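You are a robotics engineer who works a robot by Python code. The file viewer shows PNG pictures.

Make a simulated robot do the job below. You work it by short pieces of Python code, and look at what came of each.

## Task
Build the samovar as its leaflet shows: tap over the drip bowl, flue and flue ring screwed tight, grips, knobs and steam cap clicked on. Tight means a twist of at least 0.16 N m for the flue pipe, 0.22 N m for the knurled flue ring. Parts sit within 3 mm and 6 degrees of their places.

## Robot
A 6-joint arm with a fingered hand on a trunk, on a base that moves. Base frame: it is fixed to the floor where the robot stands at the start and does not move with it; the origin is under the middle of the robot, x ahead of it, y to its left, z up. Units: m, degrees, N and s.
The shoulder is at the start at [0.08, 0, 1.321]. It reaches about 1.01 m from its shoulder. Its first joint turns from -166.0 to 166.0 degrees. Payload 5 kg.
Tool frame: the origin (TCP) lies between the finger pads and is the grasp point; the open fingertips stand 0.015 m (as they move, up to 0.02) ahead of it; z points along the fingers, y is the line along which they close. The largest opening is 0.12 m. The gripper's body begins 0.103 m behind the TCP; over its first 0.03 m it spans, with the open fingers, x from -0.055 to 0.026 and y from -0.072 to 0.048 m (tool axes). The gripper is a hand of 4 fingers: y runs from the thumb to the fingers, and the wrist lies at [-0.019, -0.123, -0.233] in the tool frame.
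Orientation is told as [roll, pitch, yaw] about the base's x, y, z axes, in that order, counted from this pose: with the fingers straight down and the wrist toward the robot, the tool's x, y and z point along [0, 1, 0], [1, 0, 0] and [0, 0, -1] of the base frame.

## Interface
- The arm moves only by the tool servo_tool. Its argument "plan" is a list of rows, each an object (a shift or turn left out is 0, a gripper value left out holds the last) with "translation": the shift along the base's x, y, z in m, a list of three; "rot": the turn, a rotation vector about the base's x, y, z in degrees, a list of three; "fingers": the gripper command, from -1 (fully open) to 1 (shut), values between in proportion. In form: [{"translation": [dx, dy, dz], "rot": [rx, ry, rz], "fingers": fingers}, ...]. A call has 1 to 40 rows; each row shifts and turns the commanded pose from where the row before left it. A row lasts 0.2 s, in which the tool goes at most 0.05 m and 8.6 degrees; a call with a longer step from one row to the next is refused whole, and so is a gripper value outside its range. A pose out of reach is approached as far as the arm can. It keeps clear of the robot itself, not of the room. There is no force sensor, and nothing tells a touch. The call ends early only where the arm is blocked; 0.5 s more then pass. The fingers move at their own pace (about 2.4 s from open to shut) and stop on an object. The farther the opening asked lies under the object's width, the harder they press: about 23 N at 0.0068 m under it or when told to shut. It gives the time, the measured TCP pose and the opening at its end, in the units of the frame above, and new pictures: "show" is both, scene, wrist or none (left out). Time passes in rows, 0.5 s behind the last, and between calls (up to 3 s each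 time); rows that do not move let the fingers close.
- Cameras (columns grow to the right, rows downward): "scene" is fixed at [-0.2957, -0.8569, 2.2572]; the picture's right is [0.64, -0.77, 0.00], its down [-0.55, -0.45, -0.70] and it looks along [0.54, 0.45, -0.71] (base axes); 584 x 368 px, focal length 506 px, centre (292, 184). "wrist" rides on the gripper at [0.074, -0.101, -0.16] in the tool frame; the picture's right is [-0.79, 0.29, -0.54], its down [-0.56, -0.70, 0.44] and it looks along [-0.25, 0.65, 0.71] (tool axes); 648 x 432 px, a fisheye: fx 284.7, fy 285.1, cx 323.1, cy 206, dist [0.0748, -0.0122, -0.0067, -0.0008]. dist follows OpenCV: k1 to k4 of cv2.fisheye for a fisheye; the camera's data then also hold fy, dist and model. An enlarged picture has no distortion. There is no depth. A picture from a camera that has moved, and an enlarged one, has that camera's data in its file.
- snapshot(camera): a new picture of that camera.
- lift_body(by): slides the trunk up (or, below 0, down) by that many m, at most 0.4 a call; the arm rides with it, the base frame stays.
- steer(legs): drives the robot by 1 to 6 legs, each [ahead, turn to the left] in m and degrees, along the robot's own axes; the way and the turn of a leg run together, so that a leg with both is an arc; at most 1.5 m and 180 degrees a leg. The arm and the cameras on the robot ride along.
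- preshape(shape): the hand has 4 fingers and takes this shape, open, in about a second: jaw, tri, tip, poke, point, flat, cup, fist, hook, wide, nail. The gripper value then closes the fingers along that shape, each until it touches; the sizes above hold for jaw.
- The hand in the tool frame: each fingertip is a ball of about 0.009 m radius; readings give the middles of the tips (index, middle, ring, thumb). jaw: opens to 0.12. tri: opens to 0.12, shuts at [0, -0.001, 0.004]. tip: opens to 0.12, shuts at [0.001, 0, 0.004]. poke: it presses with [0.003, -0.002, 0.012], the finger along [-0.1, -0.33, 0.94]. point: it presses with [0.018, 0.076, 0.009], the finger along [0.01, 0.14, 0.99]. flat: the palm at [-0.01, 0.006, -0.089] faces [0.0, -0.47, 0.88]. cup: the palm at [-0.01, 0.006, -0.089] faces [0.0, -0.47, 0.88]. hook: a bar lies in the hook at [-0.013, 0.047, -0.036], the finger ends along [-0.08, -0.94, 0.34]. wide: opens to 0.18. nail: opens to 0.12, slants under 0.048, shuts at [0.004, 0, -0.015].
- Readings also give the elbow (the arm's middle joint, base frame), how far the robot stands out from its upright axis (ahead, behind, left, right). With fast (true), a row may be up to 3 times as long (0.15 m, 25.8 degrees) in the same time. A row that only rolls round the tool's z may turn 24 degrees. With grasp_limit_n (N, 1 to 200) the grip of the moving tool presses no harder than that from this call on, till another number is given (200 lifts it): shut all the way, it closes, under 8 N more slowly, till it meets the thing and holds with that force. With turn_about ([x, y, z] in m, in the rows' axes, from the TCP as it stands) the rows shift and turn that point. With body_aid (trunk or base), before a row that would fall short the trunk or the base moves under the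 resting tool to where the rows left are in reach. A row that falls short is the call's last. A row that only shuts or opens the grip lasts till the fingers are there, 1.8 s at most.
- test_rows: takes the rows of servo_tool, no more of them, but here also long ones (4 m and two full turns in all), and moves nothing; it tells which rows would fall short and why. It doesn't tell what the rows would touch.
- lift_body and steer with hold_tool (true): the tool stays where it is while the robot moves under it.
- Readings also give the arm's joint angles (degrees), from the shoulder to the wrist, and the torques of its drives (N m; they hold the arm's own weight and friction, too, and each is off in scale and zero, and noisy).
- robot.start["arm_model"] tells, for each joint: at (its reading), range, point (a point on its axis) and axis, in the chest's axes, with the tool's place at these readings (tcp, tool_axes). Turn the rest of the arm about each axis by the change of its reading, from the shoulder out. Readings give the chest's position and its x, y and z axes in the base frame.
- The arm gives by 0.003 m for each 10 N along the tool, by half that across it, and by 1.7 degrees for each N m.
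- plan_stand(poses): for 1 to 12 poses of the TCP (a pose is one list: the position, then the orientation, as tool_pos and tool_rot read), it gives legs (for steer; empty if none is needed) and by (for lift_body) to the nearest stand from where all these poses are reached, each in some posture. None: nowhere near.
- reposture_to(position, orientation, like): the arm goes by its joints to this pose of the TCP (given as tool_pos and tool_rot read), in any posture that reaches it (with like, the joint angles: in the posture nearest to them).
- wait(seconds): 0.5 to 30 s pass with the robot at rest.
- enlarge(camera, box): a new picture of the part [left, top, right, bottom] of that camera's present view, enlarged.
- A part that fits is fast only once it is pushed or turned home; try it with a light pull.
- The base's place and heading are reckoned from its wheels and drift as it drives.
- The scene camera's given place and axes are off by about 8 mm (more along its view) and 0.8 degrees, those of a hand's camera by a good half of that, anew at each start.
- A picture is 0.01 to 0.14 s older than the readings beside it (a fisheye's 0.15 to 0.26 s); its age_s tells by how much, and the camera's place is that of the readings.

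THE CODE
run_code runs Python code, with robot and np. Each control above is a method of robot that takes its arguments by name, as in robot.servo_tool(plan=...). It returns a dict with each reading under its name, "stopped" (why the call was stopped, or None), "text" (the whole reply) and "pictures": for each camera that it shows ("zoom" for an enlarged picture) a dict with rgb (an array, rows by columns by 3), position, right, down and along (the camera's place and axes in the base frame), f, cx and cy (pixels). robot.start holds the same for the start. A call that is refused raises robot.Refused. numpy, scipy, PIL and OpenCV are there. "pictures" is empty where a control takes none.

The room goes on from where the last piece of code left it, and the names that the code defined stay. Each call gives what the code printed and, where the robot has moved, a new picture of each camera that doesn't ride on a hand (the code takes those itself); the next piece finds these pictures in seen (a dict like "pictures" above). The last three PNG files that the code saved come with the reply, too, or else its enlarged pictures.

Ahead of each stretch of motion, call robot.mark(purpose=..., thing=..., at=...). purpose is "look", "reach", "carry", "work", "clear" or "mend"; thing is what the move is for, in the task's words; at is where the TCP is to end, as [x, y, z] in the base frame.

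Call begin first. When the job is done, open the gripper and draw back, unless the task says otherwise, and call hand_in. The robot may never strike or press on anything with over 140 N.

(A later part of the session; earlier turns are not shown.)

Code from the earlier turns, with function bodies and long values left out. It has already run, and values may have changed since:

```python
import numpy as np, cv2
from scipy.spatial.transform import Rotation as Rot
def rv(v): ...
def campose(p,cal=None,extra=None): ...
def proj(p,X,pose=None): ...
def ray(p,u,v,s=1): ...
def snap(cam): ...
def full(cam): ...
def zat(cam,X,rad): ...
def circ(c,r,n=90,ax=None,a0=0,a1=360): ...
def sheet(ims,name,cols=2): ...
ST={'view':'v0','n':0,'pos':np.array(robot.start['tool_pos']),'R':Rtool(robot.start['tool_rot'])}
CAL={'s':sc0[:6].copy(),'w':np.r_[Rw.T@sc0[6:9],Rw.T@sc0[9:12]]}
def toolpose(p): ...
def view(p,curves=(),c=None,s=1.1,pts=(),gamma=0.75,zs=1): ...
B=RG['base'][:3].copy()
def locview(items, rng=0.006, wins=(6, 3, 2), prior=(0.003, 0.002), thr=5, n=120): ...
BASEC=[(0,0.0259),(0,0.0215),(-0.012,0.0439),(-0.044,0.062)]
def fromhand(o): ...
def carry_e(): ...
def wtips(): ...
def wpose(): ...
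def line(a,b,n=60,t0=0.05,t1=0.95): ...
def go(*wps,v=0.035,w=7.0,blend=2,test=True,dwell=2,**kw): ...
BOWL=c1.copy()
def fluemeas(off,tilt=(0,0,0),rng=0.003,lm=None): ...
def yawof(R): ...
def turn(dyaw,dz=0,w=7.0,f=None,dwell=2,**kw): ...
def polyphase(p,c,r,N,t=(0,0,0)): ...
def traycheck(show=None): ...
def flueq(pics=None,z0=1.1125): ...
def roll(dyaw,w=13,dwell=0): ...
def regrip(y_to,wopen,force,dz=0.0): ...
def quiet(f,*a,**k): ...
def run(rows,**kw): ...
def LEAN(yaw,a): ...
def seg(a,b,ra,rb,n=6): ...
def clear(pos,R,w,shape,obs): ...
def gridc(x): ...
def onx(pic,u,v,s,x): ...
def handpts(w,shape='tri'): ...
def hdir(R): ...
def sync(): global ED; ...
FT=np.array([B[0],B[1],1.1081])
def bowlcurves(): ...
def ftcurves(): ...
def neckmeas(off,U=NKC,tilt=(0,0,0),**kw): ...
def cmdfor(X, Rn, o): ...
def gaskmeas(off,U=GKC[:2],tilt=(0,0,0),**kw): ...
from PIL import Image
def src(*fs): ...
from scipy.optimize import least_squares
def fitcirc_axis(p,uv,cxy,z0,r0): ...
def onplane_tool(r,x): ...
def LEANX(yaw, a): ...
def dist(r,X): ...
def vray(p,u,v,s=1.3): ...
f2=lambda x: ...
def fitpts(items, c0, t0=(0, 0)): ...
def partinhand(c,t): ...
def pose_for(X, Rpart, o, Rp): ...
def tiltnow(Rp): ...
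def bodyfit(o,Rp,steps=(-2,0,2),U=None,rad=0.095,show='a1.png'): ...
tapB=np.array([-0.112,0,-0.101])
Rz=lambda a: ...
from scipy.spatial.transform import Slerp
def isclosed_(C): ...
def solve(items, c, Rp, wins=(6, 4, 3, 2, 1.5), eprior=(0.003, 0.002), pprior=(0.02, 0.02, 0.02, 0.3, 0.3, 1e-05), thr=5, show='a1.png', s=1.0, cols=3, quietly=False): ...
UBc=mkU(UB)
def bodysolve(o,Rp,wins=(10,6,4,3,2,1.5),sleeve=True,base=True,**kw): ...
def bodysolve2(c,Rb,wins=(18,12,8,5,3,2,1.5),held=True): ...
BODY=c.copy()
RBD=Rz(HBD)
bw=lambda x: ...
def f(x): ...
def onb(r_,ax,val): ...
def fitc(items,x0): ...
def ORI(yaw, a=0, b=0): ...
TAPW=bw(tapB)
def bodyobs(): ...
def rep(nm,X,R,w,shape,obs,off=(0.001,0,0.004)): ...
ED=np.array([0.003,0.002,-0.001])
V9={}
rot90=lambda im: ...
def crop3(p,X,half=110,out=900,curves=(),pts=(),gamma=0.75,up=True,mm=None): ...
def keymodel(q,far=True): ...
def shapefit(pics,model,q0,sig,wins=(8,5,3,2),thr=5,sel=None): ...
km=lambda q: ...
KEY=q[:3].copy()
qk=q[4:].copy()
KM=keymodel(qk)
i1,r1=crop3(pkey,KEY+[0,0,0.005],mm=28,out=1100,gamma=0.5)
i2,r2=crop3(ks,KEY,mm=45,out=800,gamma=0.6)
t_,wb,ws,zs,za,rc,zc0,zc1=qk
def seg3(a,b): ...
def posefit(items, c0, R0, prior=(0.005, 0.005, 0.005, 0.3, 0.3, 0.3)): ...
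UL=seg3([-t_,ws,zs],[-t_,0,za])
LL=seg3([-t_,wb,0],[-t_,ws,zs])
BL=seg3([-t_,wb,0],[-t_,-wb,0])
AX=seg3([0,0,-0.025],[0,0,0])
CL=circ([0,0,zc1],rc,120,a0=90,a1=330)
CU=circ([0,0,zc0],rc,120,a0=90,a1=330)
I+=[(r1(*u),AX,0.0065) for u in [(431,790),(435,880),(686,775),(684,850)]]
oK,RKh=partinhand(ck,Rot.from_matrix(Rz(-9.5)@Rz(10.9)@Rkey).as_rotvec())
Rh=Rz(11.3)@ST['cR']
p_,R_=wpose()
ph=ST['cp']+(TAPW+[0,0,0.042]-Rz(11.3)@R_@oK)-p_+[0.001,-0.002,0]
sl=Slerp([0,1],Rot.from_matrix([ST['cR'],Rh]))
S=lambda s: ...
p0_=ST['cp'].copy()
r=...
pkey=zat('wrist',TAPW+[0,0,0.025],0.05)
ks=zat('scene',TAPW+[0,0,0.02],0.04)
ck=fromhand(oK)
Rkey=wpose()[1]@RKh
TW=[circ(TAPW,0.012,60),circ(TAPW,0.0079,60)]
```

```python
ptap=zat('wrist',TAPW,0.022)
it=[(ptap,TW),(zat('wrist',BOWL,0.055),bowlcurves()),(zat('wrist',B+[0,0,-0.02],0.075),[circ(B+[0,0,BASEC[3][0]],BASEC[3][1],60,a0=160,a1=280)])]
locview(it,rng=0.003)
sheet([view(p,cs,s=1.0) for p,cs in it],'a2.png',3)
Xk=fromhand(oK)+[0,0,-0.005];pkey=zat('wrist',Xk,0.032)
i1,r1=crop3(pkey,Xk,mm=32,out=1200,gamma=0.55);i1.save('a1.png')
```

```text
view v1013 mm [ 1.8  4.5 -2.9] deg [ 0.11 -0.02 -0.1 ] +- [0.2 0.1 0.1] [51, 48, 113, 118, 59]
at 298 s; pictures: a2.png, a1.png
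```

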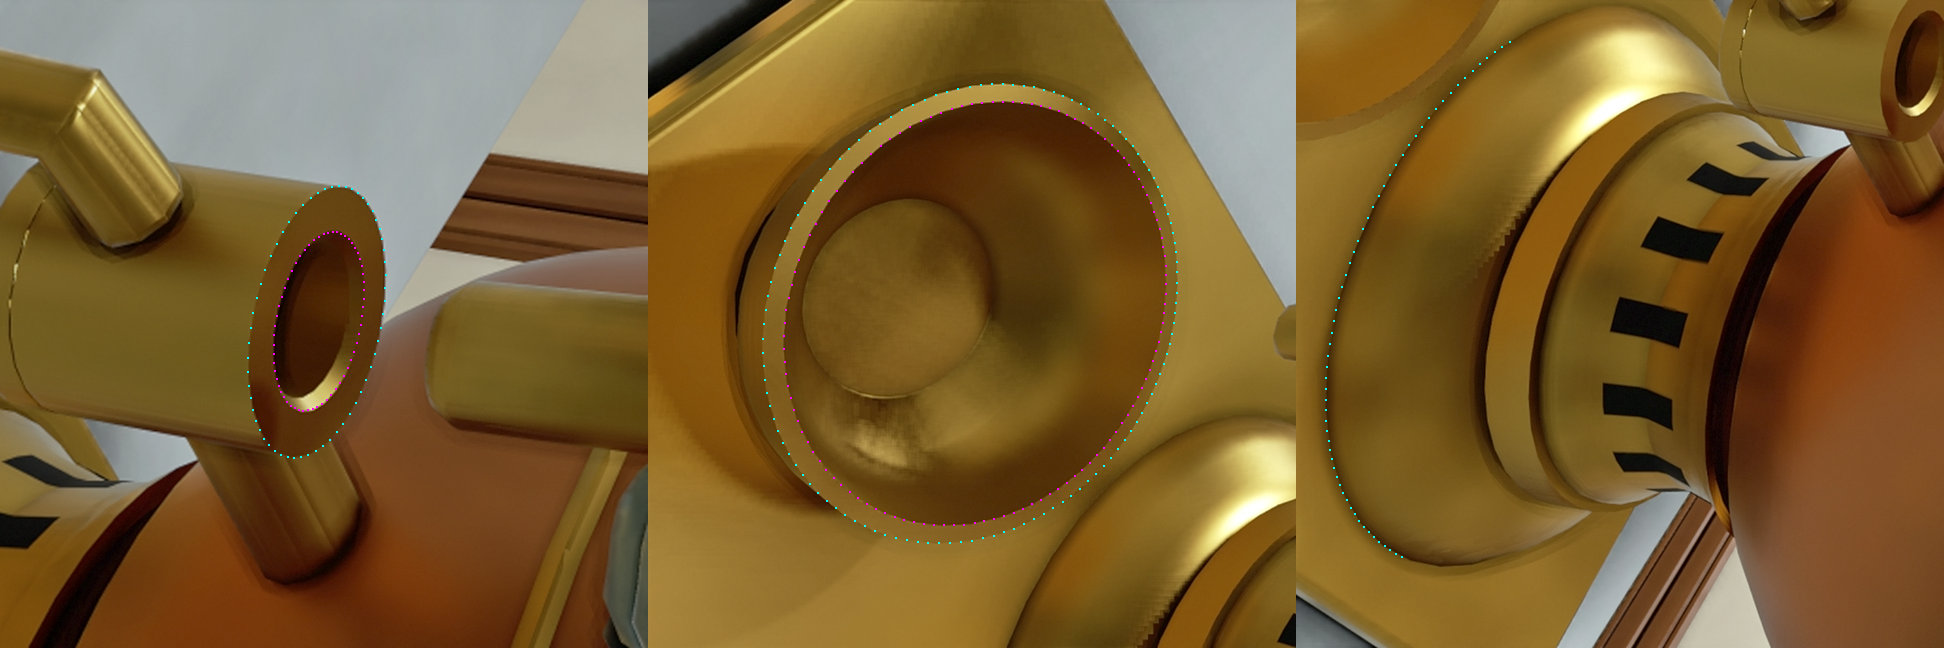

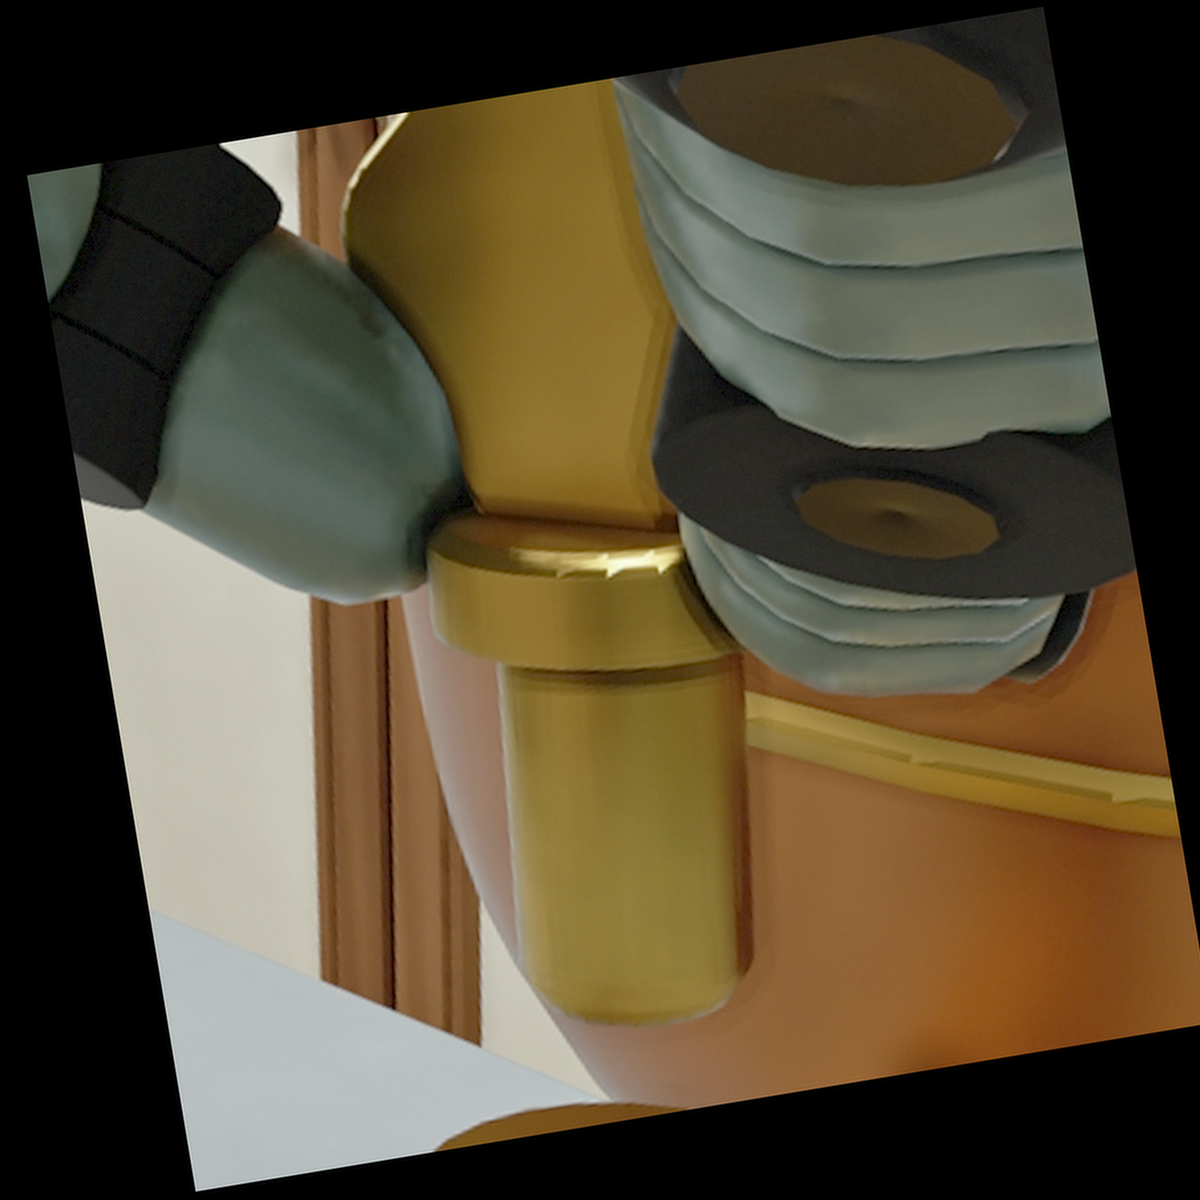

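```python
AX=seg3([0,0,-0.028],[0,0,0]);CB=circ([0,0,-0.0284],0.0052,120,a0=90,a1=330)
I=[(r1(406,118),UL,0),(r1(358,182),UL,0),(r1(485,513),BL,0),(r1(650,530),BL,0),(r1(467,480),LL,0),(r1(478,507),LL,0)]
I+=[(r1(*u),CL,0) for u in [(437,632),(498,661),(600,672),(690,663),(735,652)]]+[(r1(*u),CU,0) for u in [(435,552),(500,572),(600,578),(680,568)]]
I+=[(r1(*u),AX,0.0065) for u in [(498,685),(520,950),(742,675),(752,950)]]+[(r1(*u),CB,0) for u in [(580,1019),(640,1026),(700,1016)]]
ck0=fromhand(oK);Rk0=wpose()[1]@RKh
print('start',ck0)
ck,Rkey=posefit(I,ck0,Rk0,prior=(0.001,0.001,0.001,0.3,0.3,0.3))
print('tip off',((ck+Rkey@[0,0,-0.0284]-TAPW)*1e3).round(1),'tips in key',(wtips()[[0,3]]-ck)@Rkey)
crop3(pkey,Xk,mm=32,out=1200,gamma=0.55,curves=[u@Rkey.T+ck for u in KM+[CB[::3],BL[::8]]])[0].save('a1.png')
```

```text
start [0.8383 0.2916 1.0029]
c [0.8398 0.2918 1.0028] tilt [-3.6  0.3] hd 1.6 res [-0.01 -0.03 -0.14  0.05 -0.12  0.03  0.08  0.01 -0.15 -0.08 -0.   -0.04  0.05  0.01  0.17  0.18 -0.14 -0.02 -0.1   0.05  0.01 -0.  ]
tip off [ 2.3  0.7 11.9] tips in key [[-0.0023  0.015   0.0016]
 [-0.0021 -0.0181  0.0009]]
at 298 s; pictures: a1.png
```

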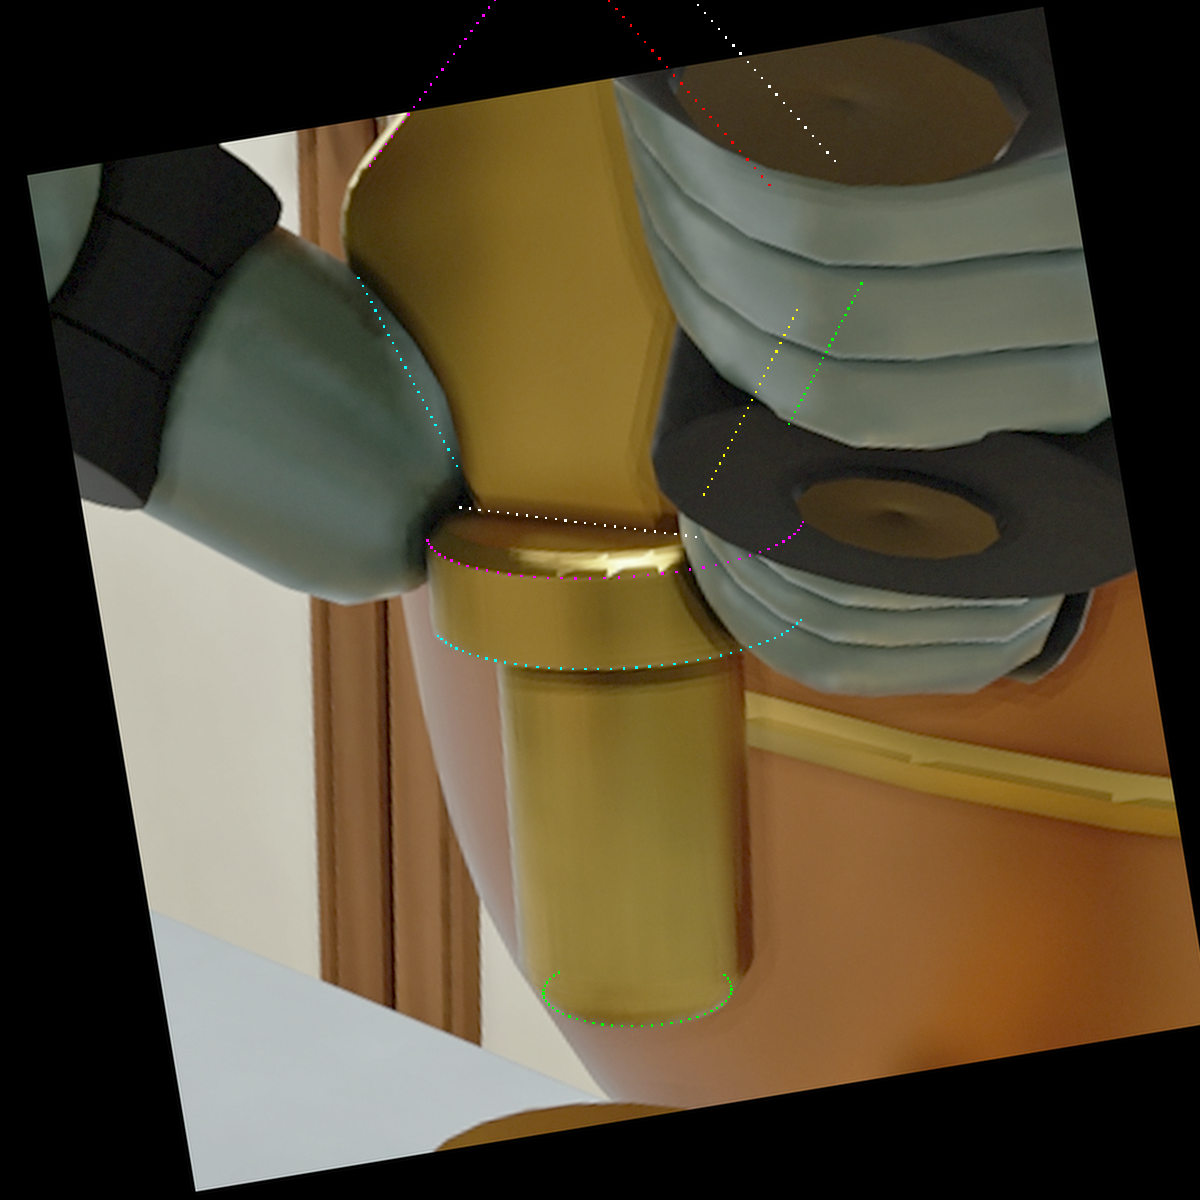

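```python
def move_part(Xfrom,Xto,dR):  # commanded pose that carries the point Xfrom (on the held part) to Xto, turning by dR
    p,R=wpose();return ST['cp']+(np.array(Xto)+dR@(p-np.array(Xfrom)))-p,dR@ST['cR']
tipK=ck+Rkey@[0,0,-0.0284]-[0.0005,0.0003,0]
dR=rv(np.radians([3.3,-0.3,0.3]))
pn,Rn=move_part(tipK,TAPW+[0,0,0.005],dR)
p_,R_=wpose();oK,RKh=R_.T@(ck-p_),R_.T@Rkey
r=go((pn,Rn,None,0.003),(pn-[0,0,0.011],Rn,None),v=0.003,w=1.2,dwell=3);print(r['fingertips'])
carry_e()
it=[(zat('wrist',TAPW,0.022),[circ(TAPW,0.012,60,a0=110,a1=310)]),(zat('wrist',BOWL,0.055),bowlcurves())]
locview(it,rng=0.002)
ck=fromhand(oK);Rkey=wpose()[1]@RKh;Xk=ck+[0,0,-0.005];pkey=zat('wrist',Xk,0.034)
print(((ck+Rkey@[0,0,-0.0284]-TAPW)*1e3).round(1))
i1,r1=crop3(pkey,Xk,mm=32,out=1200,gamma=0.55,curves=[u@Rkey.T+ck for u in KM+[CB[::3],BL[::8]]]+TW);i1.save('a1.png')
```

```text
[v1014] t=300.6 pos [0.8311, 0.2845, 0.9962] rot [-45.6, -3.4, 94.3] open 0.0143 | dev mm [-0.3  0.   3.1] deg [ 0.1 -0.  -0.1] | q [16.1, 6.6, 0.0, 105.7, 39.5, -68.2, -100.3] tq [-0.62, 12.51, -1.11, 10.43, 1.09, 0.99, 0.08]  
[[0.0016, 0.0141, 0.0054], [-0.0107, -0.0037, -0.0691], [-0.0331, -0.0047, -0.077], [0.0004, -0.0178, 0.0032]]
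view v1014 mm [ 1.1  5.  -1.7] deg [-0.01  0.03  0.  ] +- [0.2 0.2 0.1] [10, 110, 117]
[-0.3 -0.6 -4.2]
at 301 s; pictures: scene, a1.png
```

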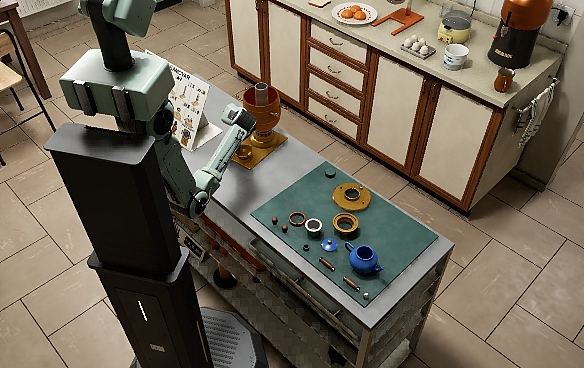

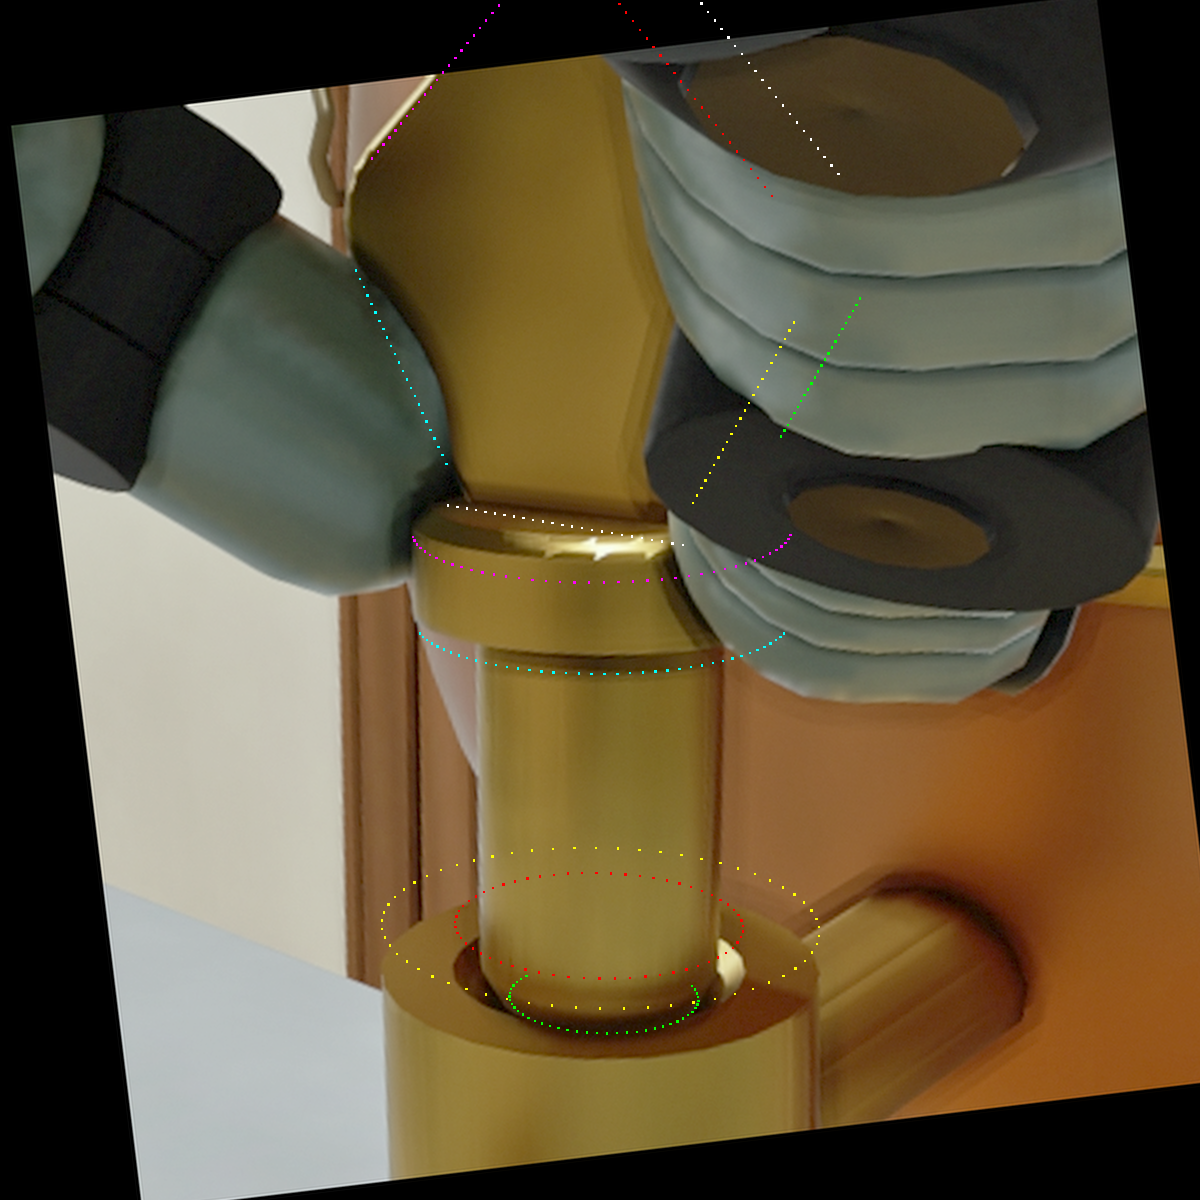

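```python
i1,r1=crop3(pkey,Xk,mm=32,out=1200,gamma=0.55)
I=[(r1(432,80),UL,0),(r1(365,162),UL,0),(r1(475,500),BL,0),(r1(640,517),BL,0),(r1(460,475),LL,0)]
I+=[(r1(*u),CL,0) for u in [(419,620),(480,645),(600,656),(712,647)]]+[(r1(*u),CU,0) for u in [(418,537),(500,554),(600,560),(668,555)]]
I+=[(r1(*u),AX,0.00655) for u in [(478,680),(481,950),(722,680),(718,950)]]+[(r1(*u),CB,0) for u in [(540,1006),(600,1014),(660,1008)]]
ck2,Rkey2=posefit(I,ck,Rkey,prior=(0.0005,0.0005,0.0005,0.3,0.3,0.3))
SO=circ([0,0,0],0.012,120);SI=circ([0,0,0],0.0079,120)
I=[(r1(*u),SO,0) for u in [(383,972),(420,1020),(500,1048),(600,1058),(700,1048),(790,1015),(819,975),(440,920),(770,925)]]+[(r1(*u),SI,0) for u in [(454,970),(520,1018),(600,1033),(700,1015),(745,972)]]
cs,Rs=posefit(I,TAPW-[0,0,0.002],np.eye(3),prior=(0.0003,0.0003,0.003,0.03,0.03,0.01))
print('tip-socket',((ck2+Rkey2@[0,0,-0.0284]-cs)*1e3).round(1),'socket moved',((cs-TAPW)*1e3).round(1),'tips in key',(wtips()[[0,3]]-ck2)@Rkey2)
print('view dir',ray(pkey,*proj(pkey,cs))[1])
pb_=zat('scene',BODY,0.1)
sheet([crop3(zat('wrist',cs,0.016),cs,mm=16,out=950,gamma=0.5)[0],view(pb_,[circ(BODY,0.072,120),circ(BODY,0.0679,120),circ(FT,0.0247)],s=1.4)],'a1.png',2)
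```

```text
c [0.8384 0.2901 0.9871] tilt [-1.   1.2] hd 0.6 res [-0.16 -0.14 -0.28  0.23 -0.08 -0.12 -0.12 -0.1  -0.15 -0.31  0.13  0.14  0.22  0.02  0.03  0.08 -0.05  0.13  0.18  0.15]
c [0.8373 0.2893 0.9596] tilt [-0.9 -0.5] hd 0.0 res [-0.01  0.06  0.03  0.03  0.1   0.13 -0.01 -0.   -0.01 -0.13  0.02 -0.28 -0.11 -0.13]
tip-socket [ 0.5  0.3 -0.9] socket moved [-0.  -0.  -2.9] tips in key [[-0.0039  0.0139  0.0013]
 [-0.0026 -0.0181  0.0012]]
view dir [ 0.7514  0.5355 -0.3856]
at 301 s; pictures: a1.png
```

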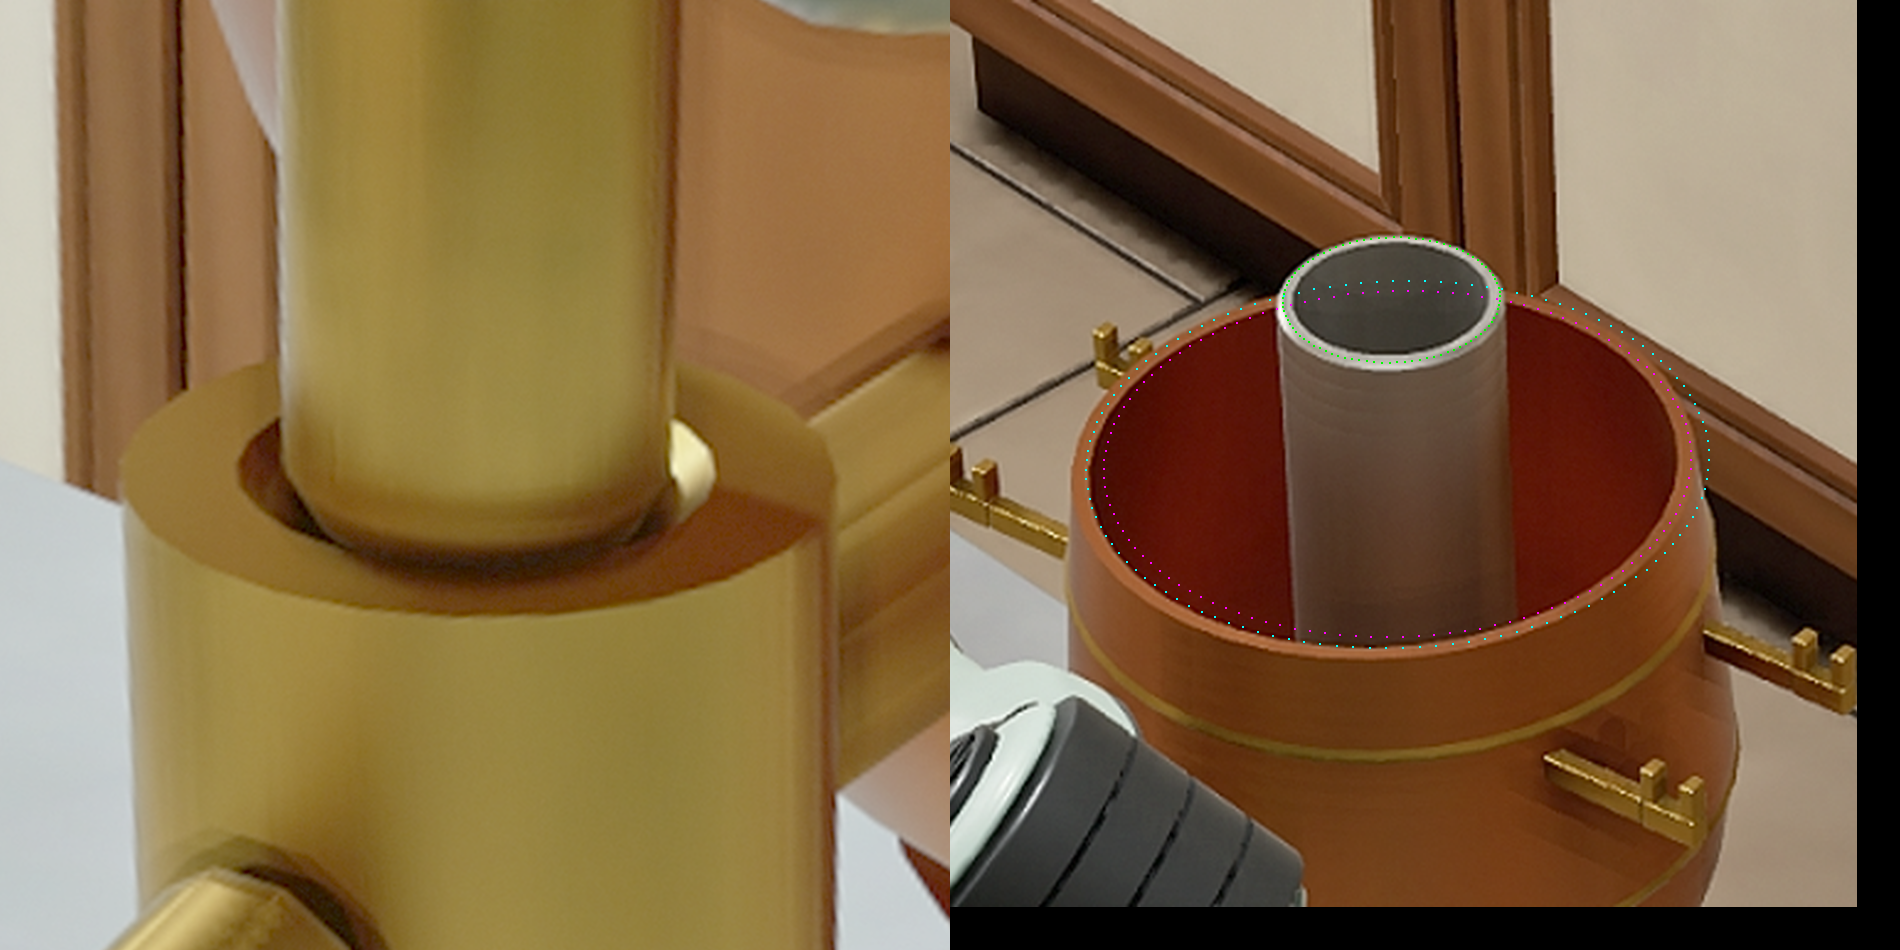

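```python
robot.mark(purpose='mend',thing='tap key',at=[float(x) for x in ST['cp']+[0,0,0.006]])
r=go((ST['cp']+[-0.0007,-0.0005,0.0065],ST['cR'],None),v=0.002,dwell=3);print(r['fingertips'])
carry_e()
it=[(zat('wrist',TAPW,0.022),[circ(TAPW,0.012,60,a0=110,a1=310),circ(TAPW,0.0079,60,a0=130,a1=300)]),(zat('wrist',BOWL,0.055),bowlcurves()),(zat('wrist',B+[0,0,-0.02],0.075),[circ(B+[0,0,BASEC[3][0]],BASEC[3][1],60,a0=160,a1=280)])]
locview(it,rng=0.002)
ck=fromhand(oK);Rkey=wpose()[1]@RKh;Xk=ck+[0,0,-0.008];pkey=zat('wrist',Xk,0.032)
def sil(p,a,b,r0,r1=None,n=24):
    r1=r0 if r1 is None else r1;cam=campose(p)[1];a=np.array(a);b=np.array(b);ax=(b-a)/np.linalg.norm(b-a);out=[]
    v=cam-a;v-=ax*(v@ax);D=np.linalg.norm(v);v/=D;w=np.cross(ax,v);s=r0/D
    for sg in (1,-1):
        nn=s*v+sg*np.sqrt(1-s*s)*w;out.append(line(a+r0*nn,b+r1*nn,n,0,1))
    return out
print(campose(pkey)[1],np.shape(campose(pkey)[0]))
i1,r1=crop3(pkey,Xk,mm=32,out=1200,gamma=0.55,curves=[u@Rkey.T+ck for u in KM+[CB[::3],BL[::8]]]+TW+sil(pkey,ck+Rkey@[0,0,-0.008],ck+Rkey@[0,0,-0.025],0.00655));i1.save('a1.png')
pb_=zat('scene',BODY,0.1);view(pb_,[circ(BODY,0.072,120),circ(BODY,0.0679,120),circ(FT,0.0247)],s=1.3).save('a2.png')
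```

```text
[v1015] t=302.5 pos [0.8318, 0.284, 1.0035] rot [-45.6, -3.4, 94.3] open 0.0143 | dev mm [1.1 0.  3.9] deg [ 0.1 -0.  -0.1] | q [16.3, 6.8, 0.0, 106.6, 39.3, -69.1, -99.7] tq [-0.71, 13.86, -0.56, 11.51, 1.44, 1.56, 0.1]  
[[0.0016, 0.0141, 0.0054], [-0.0107, -0.0037, -0.0691], [-0.0331, -0.0047, -0.077], [0.0018, -0.0186, 0.0032]]
view v1015 mm [ 2.5  5.1 -3.2] deg [-0.17 -0.11  0.06] +- [0.2 0.2 0.1] [13, 15, 99, 111, 56]
[0.6715 0.1707 1.0516] (3, 3)
at 303 s; pictures: scene, a1.png, a2.png
```

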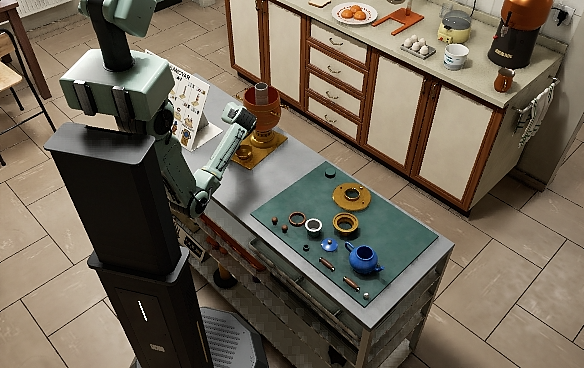

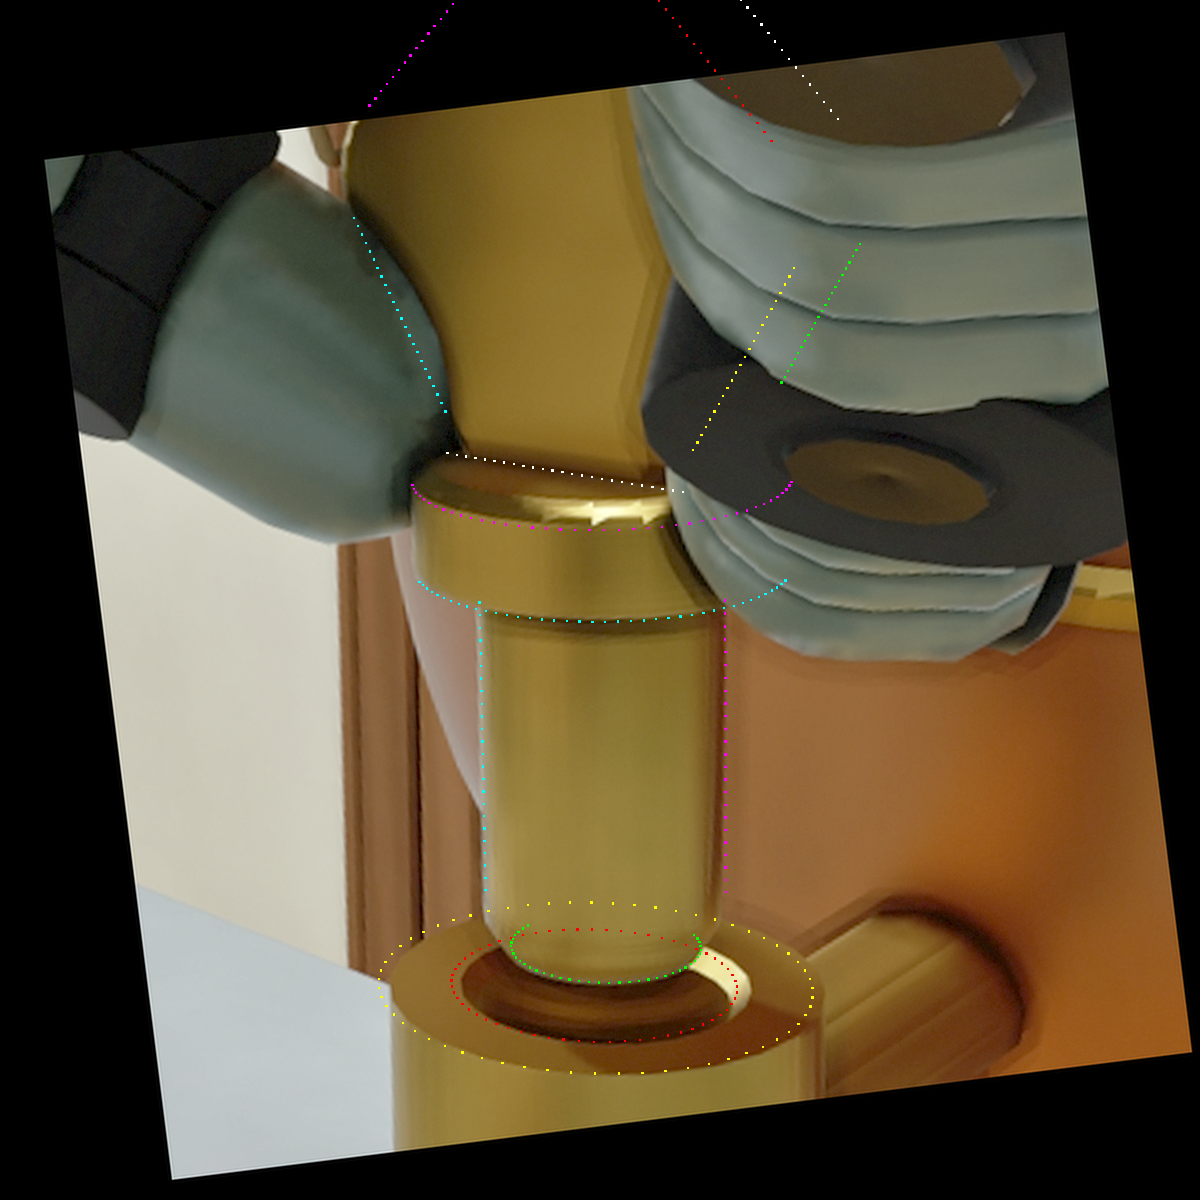

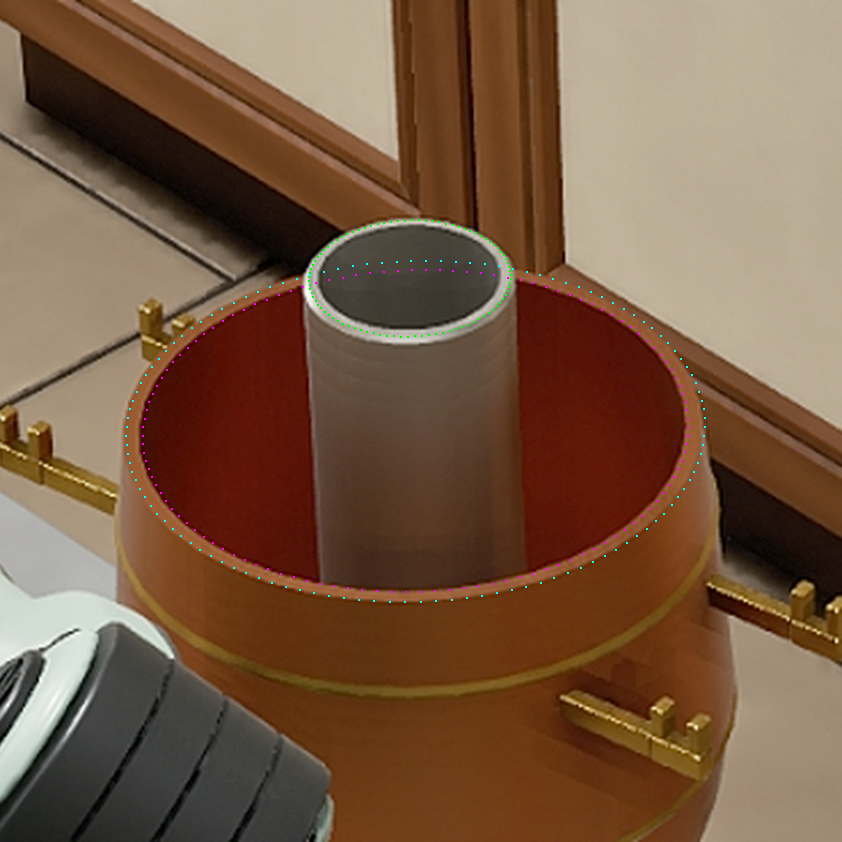

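```python
def prongs(sx,sy):  # top outlines of the two prongs of one fork, in the body's axes
    out=[]
    for yc in (0.0988,0.1099):
        c_=np.array([sx*0.029,sy*yc,-0.0237]);a,b=0.0026,0.0018
        P=[c_+[a,b,0],c_+[a,-b,0],c_+[-a,-b,0],c_+[-a,b,0]]
        out+=[line(P[i],P[(i+1)%4],6,0.25,0.75) for i in range(4)]
    return out
def bar(sx,sy):  # long silhouette edges of one bar as the scene camera sees them
    x=sx*0.029
    return [line([x+0.003,sy*0.078,-0.0315],[x+0.003,sy*0.095,-0.0315],16),line([x-0.003,sy*0.078,-0.039],[x-0.003,sy*0.11,-0.039],24)]
psock=zat('wrist',TAPW+[0,0,0.004],0.018)
SOv=[circ([0,0,0],0.012,80,a0=85,a1=345),circ([0,0,0],0.0079,60,a0=110,a1=320)]
cs,Rs=solve([(psock,SOv,[])],TAPW+[0.0003,-0.0005,0],np.eye(3),wins=(12,8,5,3,2),eprior=(1e-6,1e-6),pprior=(0.005,0.005,0.005,0.002,0.002,1e-5),s=1.4,cols=1)
tipK=ck+Rkey@[0,0,-0.0284]
vd=ray(psock,*proj(psock,cs))[1];vh=np.r_[vd[:2],0]/np.linalg.norm(vd[:2]);vr=np.array([vh[1],-vh[0],0])
print('socket',((cs-TAPW)*1e3).round(1),'tip-socket: far,right,up',np.round(np.array([(tipK-cs)@vh,(tipK-cs)@vr,(tipK-cs)[2]])*1e3,2))
pm=lambda q:sil(psock,tipK+q[0]*vd+q[1]*vr+[0,0,0.0035],tipK+q[0]*vd+q[1]*vr+[0,0,0.015],q[2])
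for rr in (0.0065,): shapefit([psock],pm,[0,0,rr],[0.005,0.001,1e-7],wins=(8,5,3))
pm0=lambda q:sil(V9['key'],KEY+[0,0,-0.0085]+q[0]*np.array([0.5,-0.86,0]),KEY+[0,0,-0.0115]+q[0]*np.array([0.5,-0.86,0]),q[1],n=10)
q=shapefit([V9['key']],pm0,[0,0.0065],[0.001,0.001],wins=(5,3));print(q*1e3)
```

```text
c [0.8372 0.2885 0.9628] tilt [-0.15  0.02] hd -0.0 +- [0.3 0.2 0.1] [0.08 0.09 0.  ] | e [ 2.5  5.1 -3.2] [-0.17 -0.11  0.06] [75, 60]
socket [-0.2 -0.9  0.3] tip-socket: far,right,up [-0.43  0.05  2.51]
[-0.0022 -0.0003  0.0065] [24, 24]
[-0.0002  0.0066] [5, 5]
[-0.1736  6.6095]
at 303 s; pictures: a1.png
```

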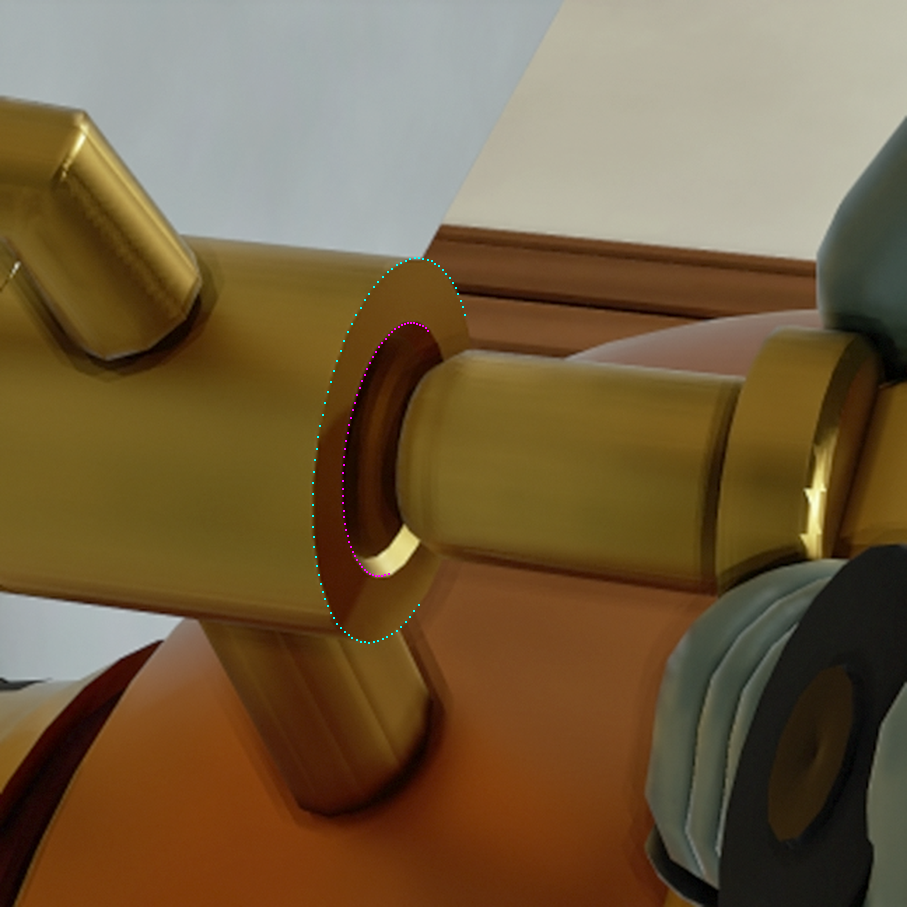

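```python
robot.mark(purpose='carry',thing='tap key',at=[float(x) for x in ST['cp']-[0,0,0.025]])
def keycheck():
    carry_e();psock=zat('wrist',TAPW+[0,0,0.004],0.02)
    ck=fromhand(oK);Rkey=wpose()[1]@RKh
    i1,r1=crop3(psock,TAPW+[0,0,0.004],mm=20,out=900,gamma=0.55,curves=[u@Rkey.T+ck for u in [KM[6],CB[::3]]]+[circ(cs,0.012,60),circ(cs,0.0079,60)])
    pb_=zat('scene',BODY,0.1);sheet([i1,view(pb_,[circ(BODY,0.072,120),circ(BODY,0.0679,120)],s=1.38)],'a1.png',2)
    print('tip model',((ck+Rkey@[0,0,-0.0284]-cs)*1e3).round(1))
r=go((ST['cp']-0.0003*vh+0.00025*vr-[0,0,0.0062],ST['cR'],None),v=0.0012,dwell=3);print(r['fingertips'])
keycheck()
```

```text
[v1016] t=304.8 pos [0.8314, 0.2838, 0.9971] rot [-45.6, -3.4, 94.3] open 0.0143 | dev mm [0.8 0.2 3.7] deg [ 0.1 -0.  -0.1] | q [16.2, 6.6, 0.0, 105.8, 39.5, -68.2, -100.4] tq [0.01, 11.31, -1.52, 11.04, 1.13, 1.01, 0.1]  
[[0.0016, 0.0141, 0.0054], [-0.0107, -0.0037, -0.0691], [-0.0331, -0.0047, -0.077], [-0.0002, -0.0183, 0.0036]]
tip model [ 1.2 -0.1 -5.9]
at 305 s; pictures: scene, a1.png
```

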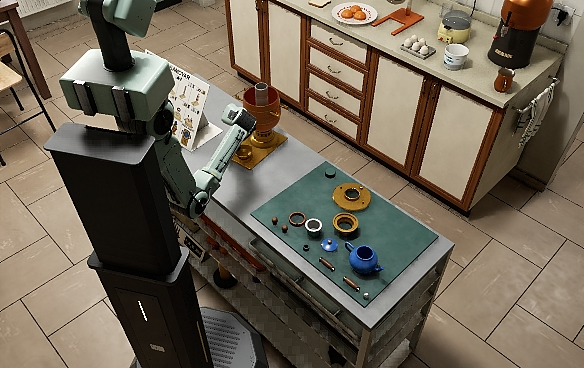

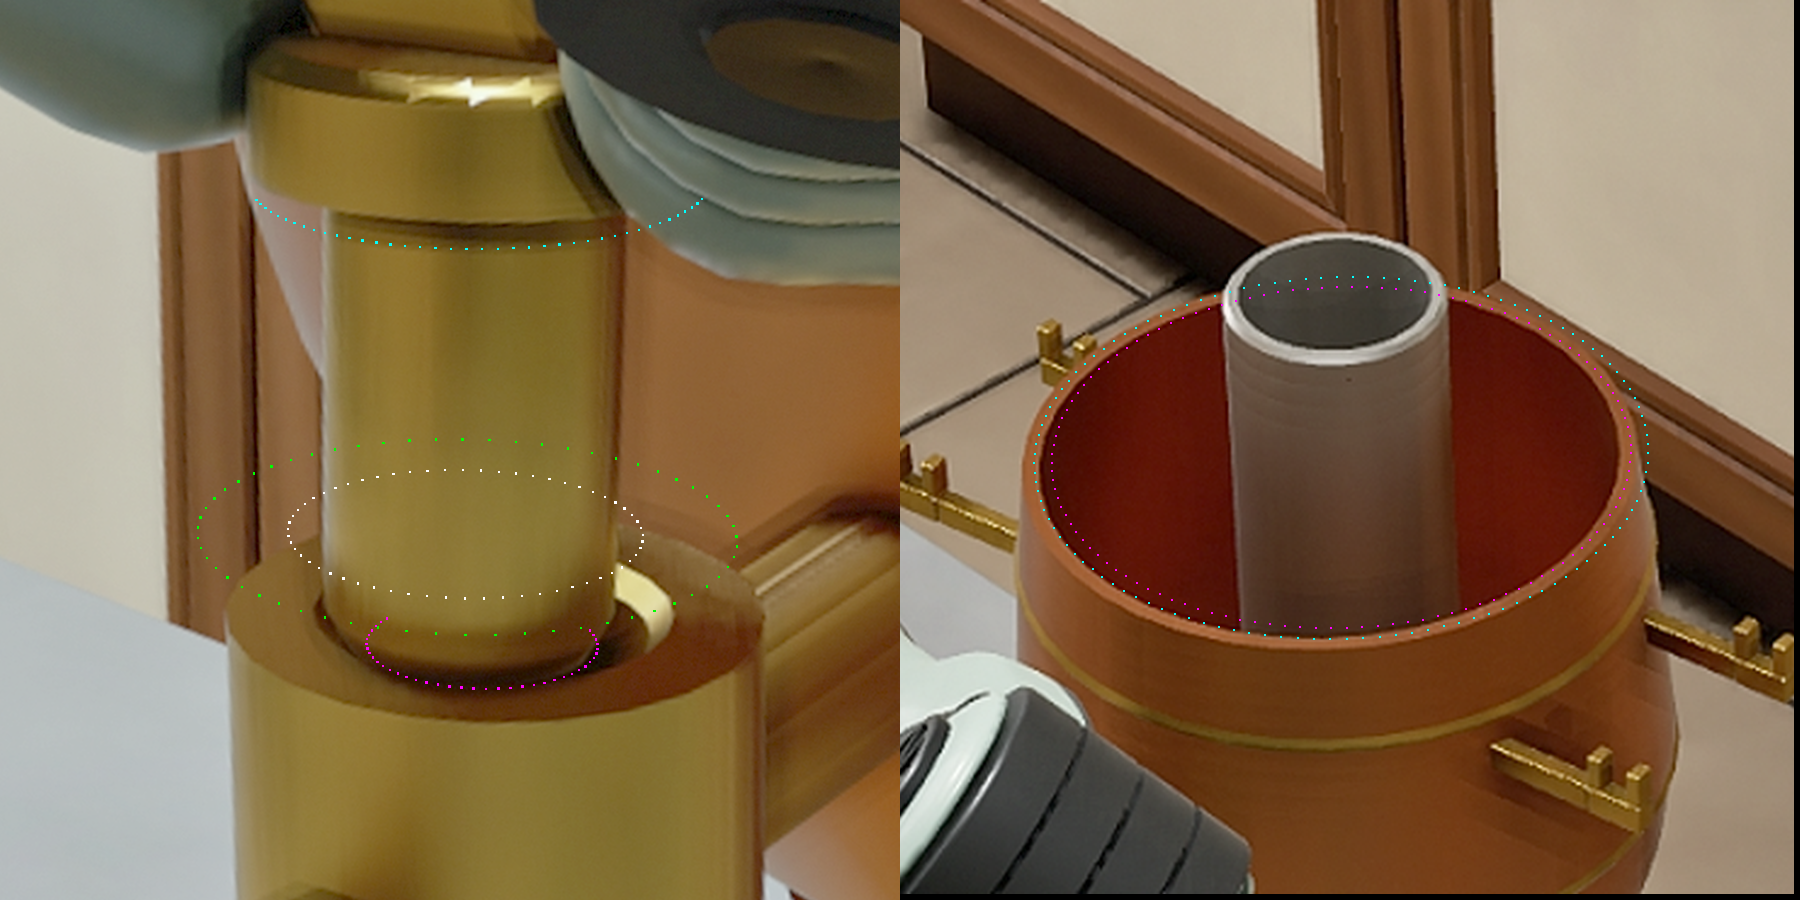

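```python
print('wpose',wpose()[0],'tool',toolpose(full('wrist'))[0],'reading',ST['pos'],full('wrist')['position'],full('wrist')['view'])
it=[(zat('wrist',BOWL,0.055),bowlcurves()),(zat('wrist',B+[0,0,-0.02],0.075),[circ(B+[0,0,BASEC[3][0]],BASEC[3][1],60,a0=160,a1=280)])]
locview(it,rng=0.003)
psock=zat('wrist',TAPW+[0,0,0.002],0.018)
cs2,Rs=solve([(psock,SOv,[])],cs+[0.0006,-0.001,-0.003],rv([0,-0.035,0]),wins=(16,12,8,5,3,2),eprior=(1e-6,1e-6),pprior=(0.005,0.005,0.005,0.02,0.02,1e-5),s=1.4,cols=1,show='a2.png')
ck=fromhand(oK);Rkey=wpose()[1]@RKh;tipK=ck+Rkey@[0,0,-0.0284]
print('socket',((cs2-TAPW)*1e3).round(1),'tip model',((tipK-TAPW)*1e3).round(1))
FKc=prongs(1,-1)+prongs(-1,-1)+prongs(1,1)[4:]+prongs(-1,1)+bar(1,-1)+bar(-1,-1)
pb_=zat('scene',BODY,0.12)
cb,Rb=solve([(pb_,UBc[:2]+FKc,[])],BODY+[-0.005,0,0.001],rv([0,-0.035,0])@RBD,wins=(4,3,2,1.5),eprior=(1e-6,1e-6),pprior=(0.003,0.003,0.001,0.03,0.03,0.05),s=1.6,cols=1)
print('tap by scene',((cb+Rb@tapB-TAPW)*1e3).round(1))
```

```text
wpose [0.834  0.2891 0.9907] tool [0.8316 0.2841 0.9939] reading [0.8314 0.2838 0.9971] [0.6739 0.1668 1.0478] v1016
view v1016 mm [ 1.1  4.9 -1.5] deg [ 0.03 -0.05  0.08] +- [0.2 0.2 0.2] [113, 113, 58]
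c [0.8359 0.2869 0.9609] tilt [-0.04 -1.08] hd 0.0 +- [0.3 0.2 0.1] [0.13 0.14 0.  ] | e [ 1.1  4.9 -1.5] [ 0.03 -0.05  0.08] [78, 54]
socket [-1.5 -2.5 -1.6] tip model [-0.3 -1.1 -4. ]
c [0.9437 0.2921 1.0655] tilt [-0.02 -1.24] hd 3.46 +- [0.7 0.7 0.7] [0.06 0.08 0.09] | e [ 1.1  4.9 -1.5] [ 0.03 -0.05  0.08] [107, 107, 6, 5, 6, 6, 6, 4, 6, 6, 6, 6, 6, 6, 6, 6, 6, 6, 6, 6, 6, 6, 6, 6, 6, 6, 4, 6, 6, 6, 3, 24, 16, 24]
tap by scene [-3.3 -4.1 -0.4]
at 305 s; pictures: a2.png, a1.png
```

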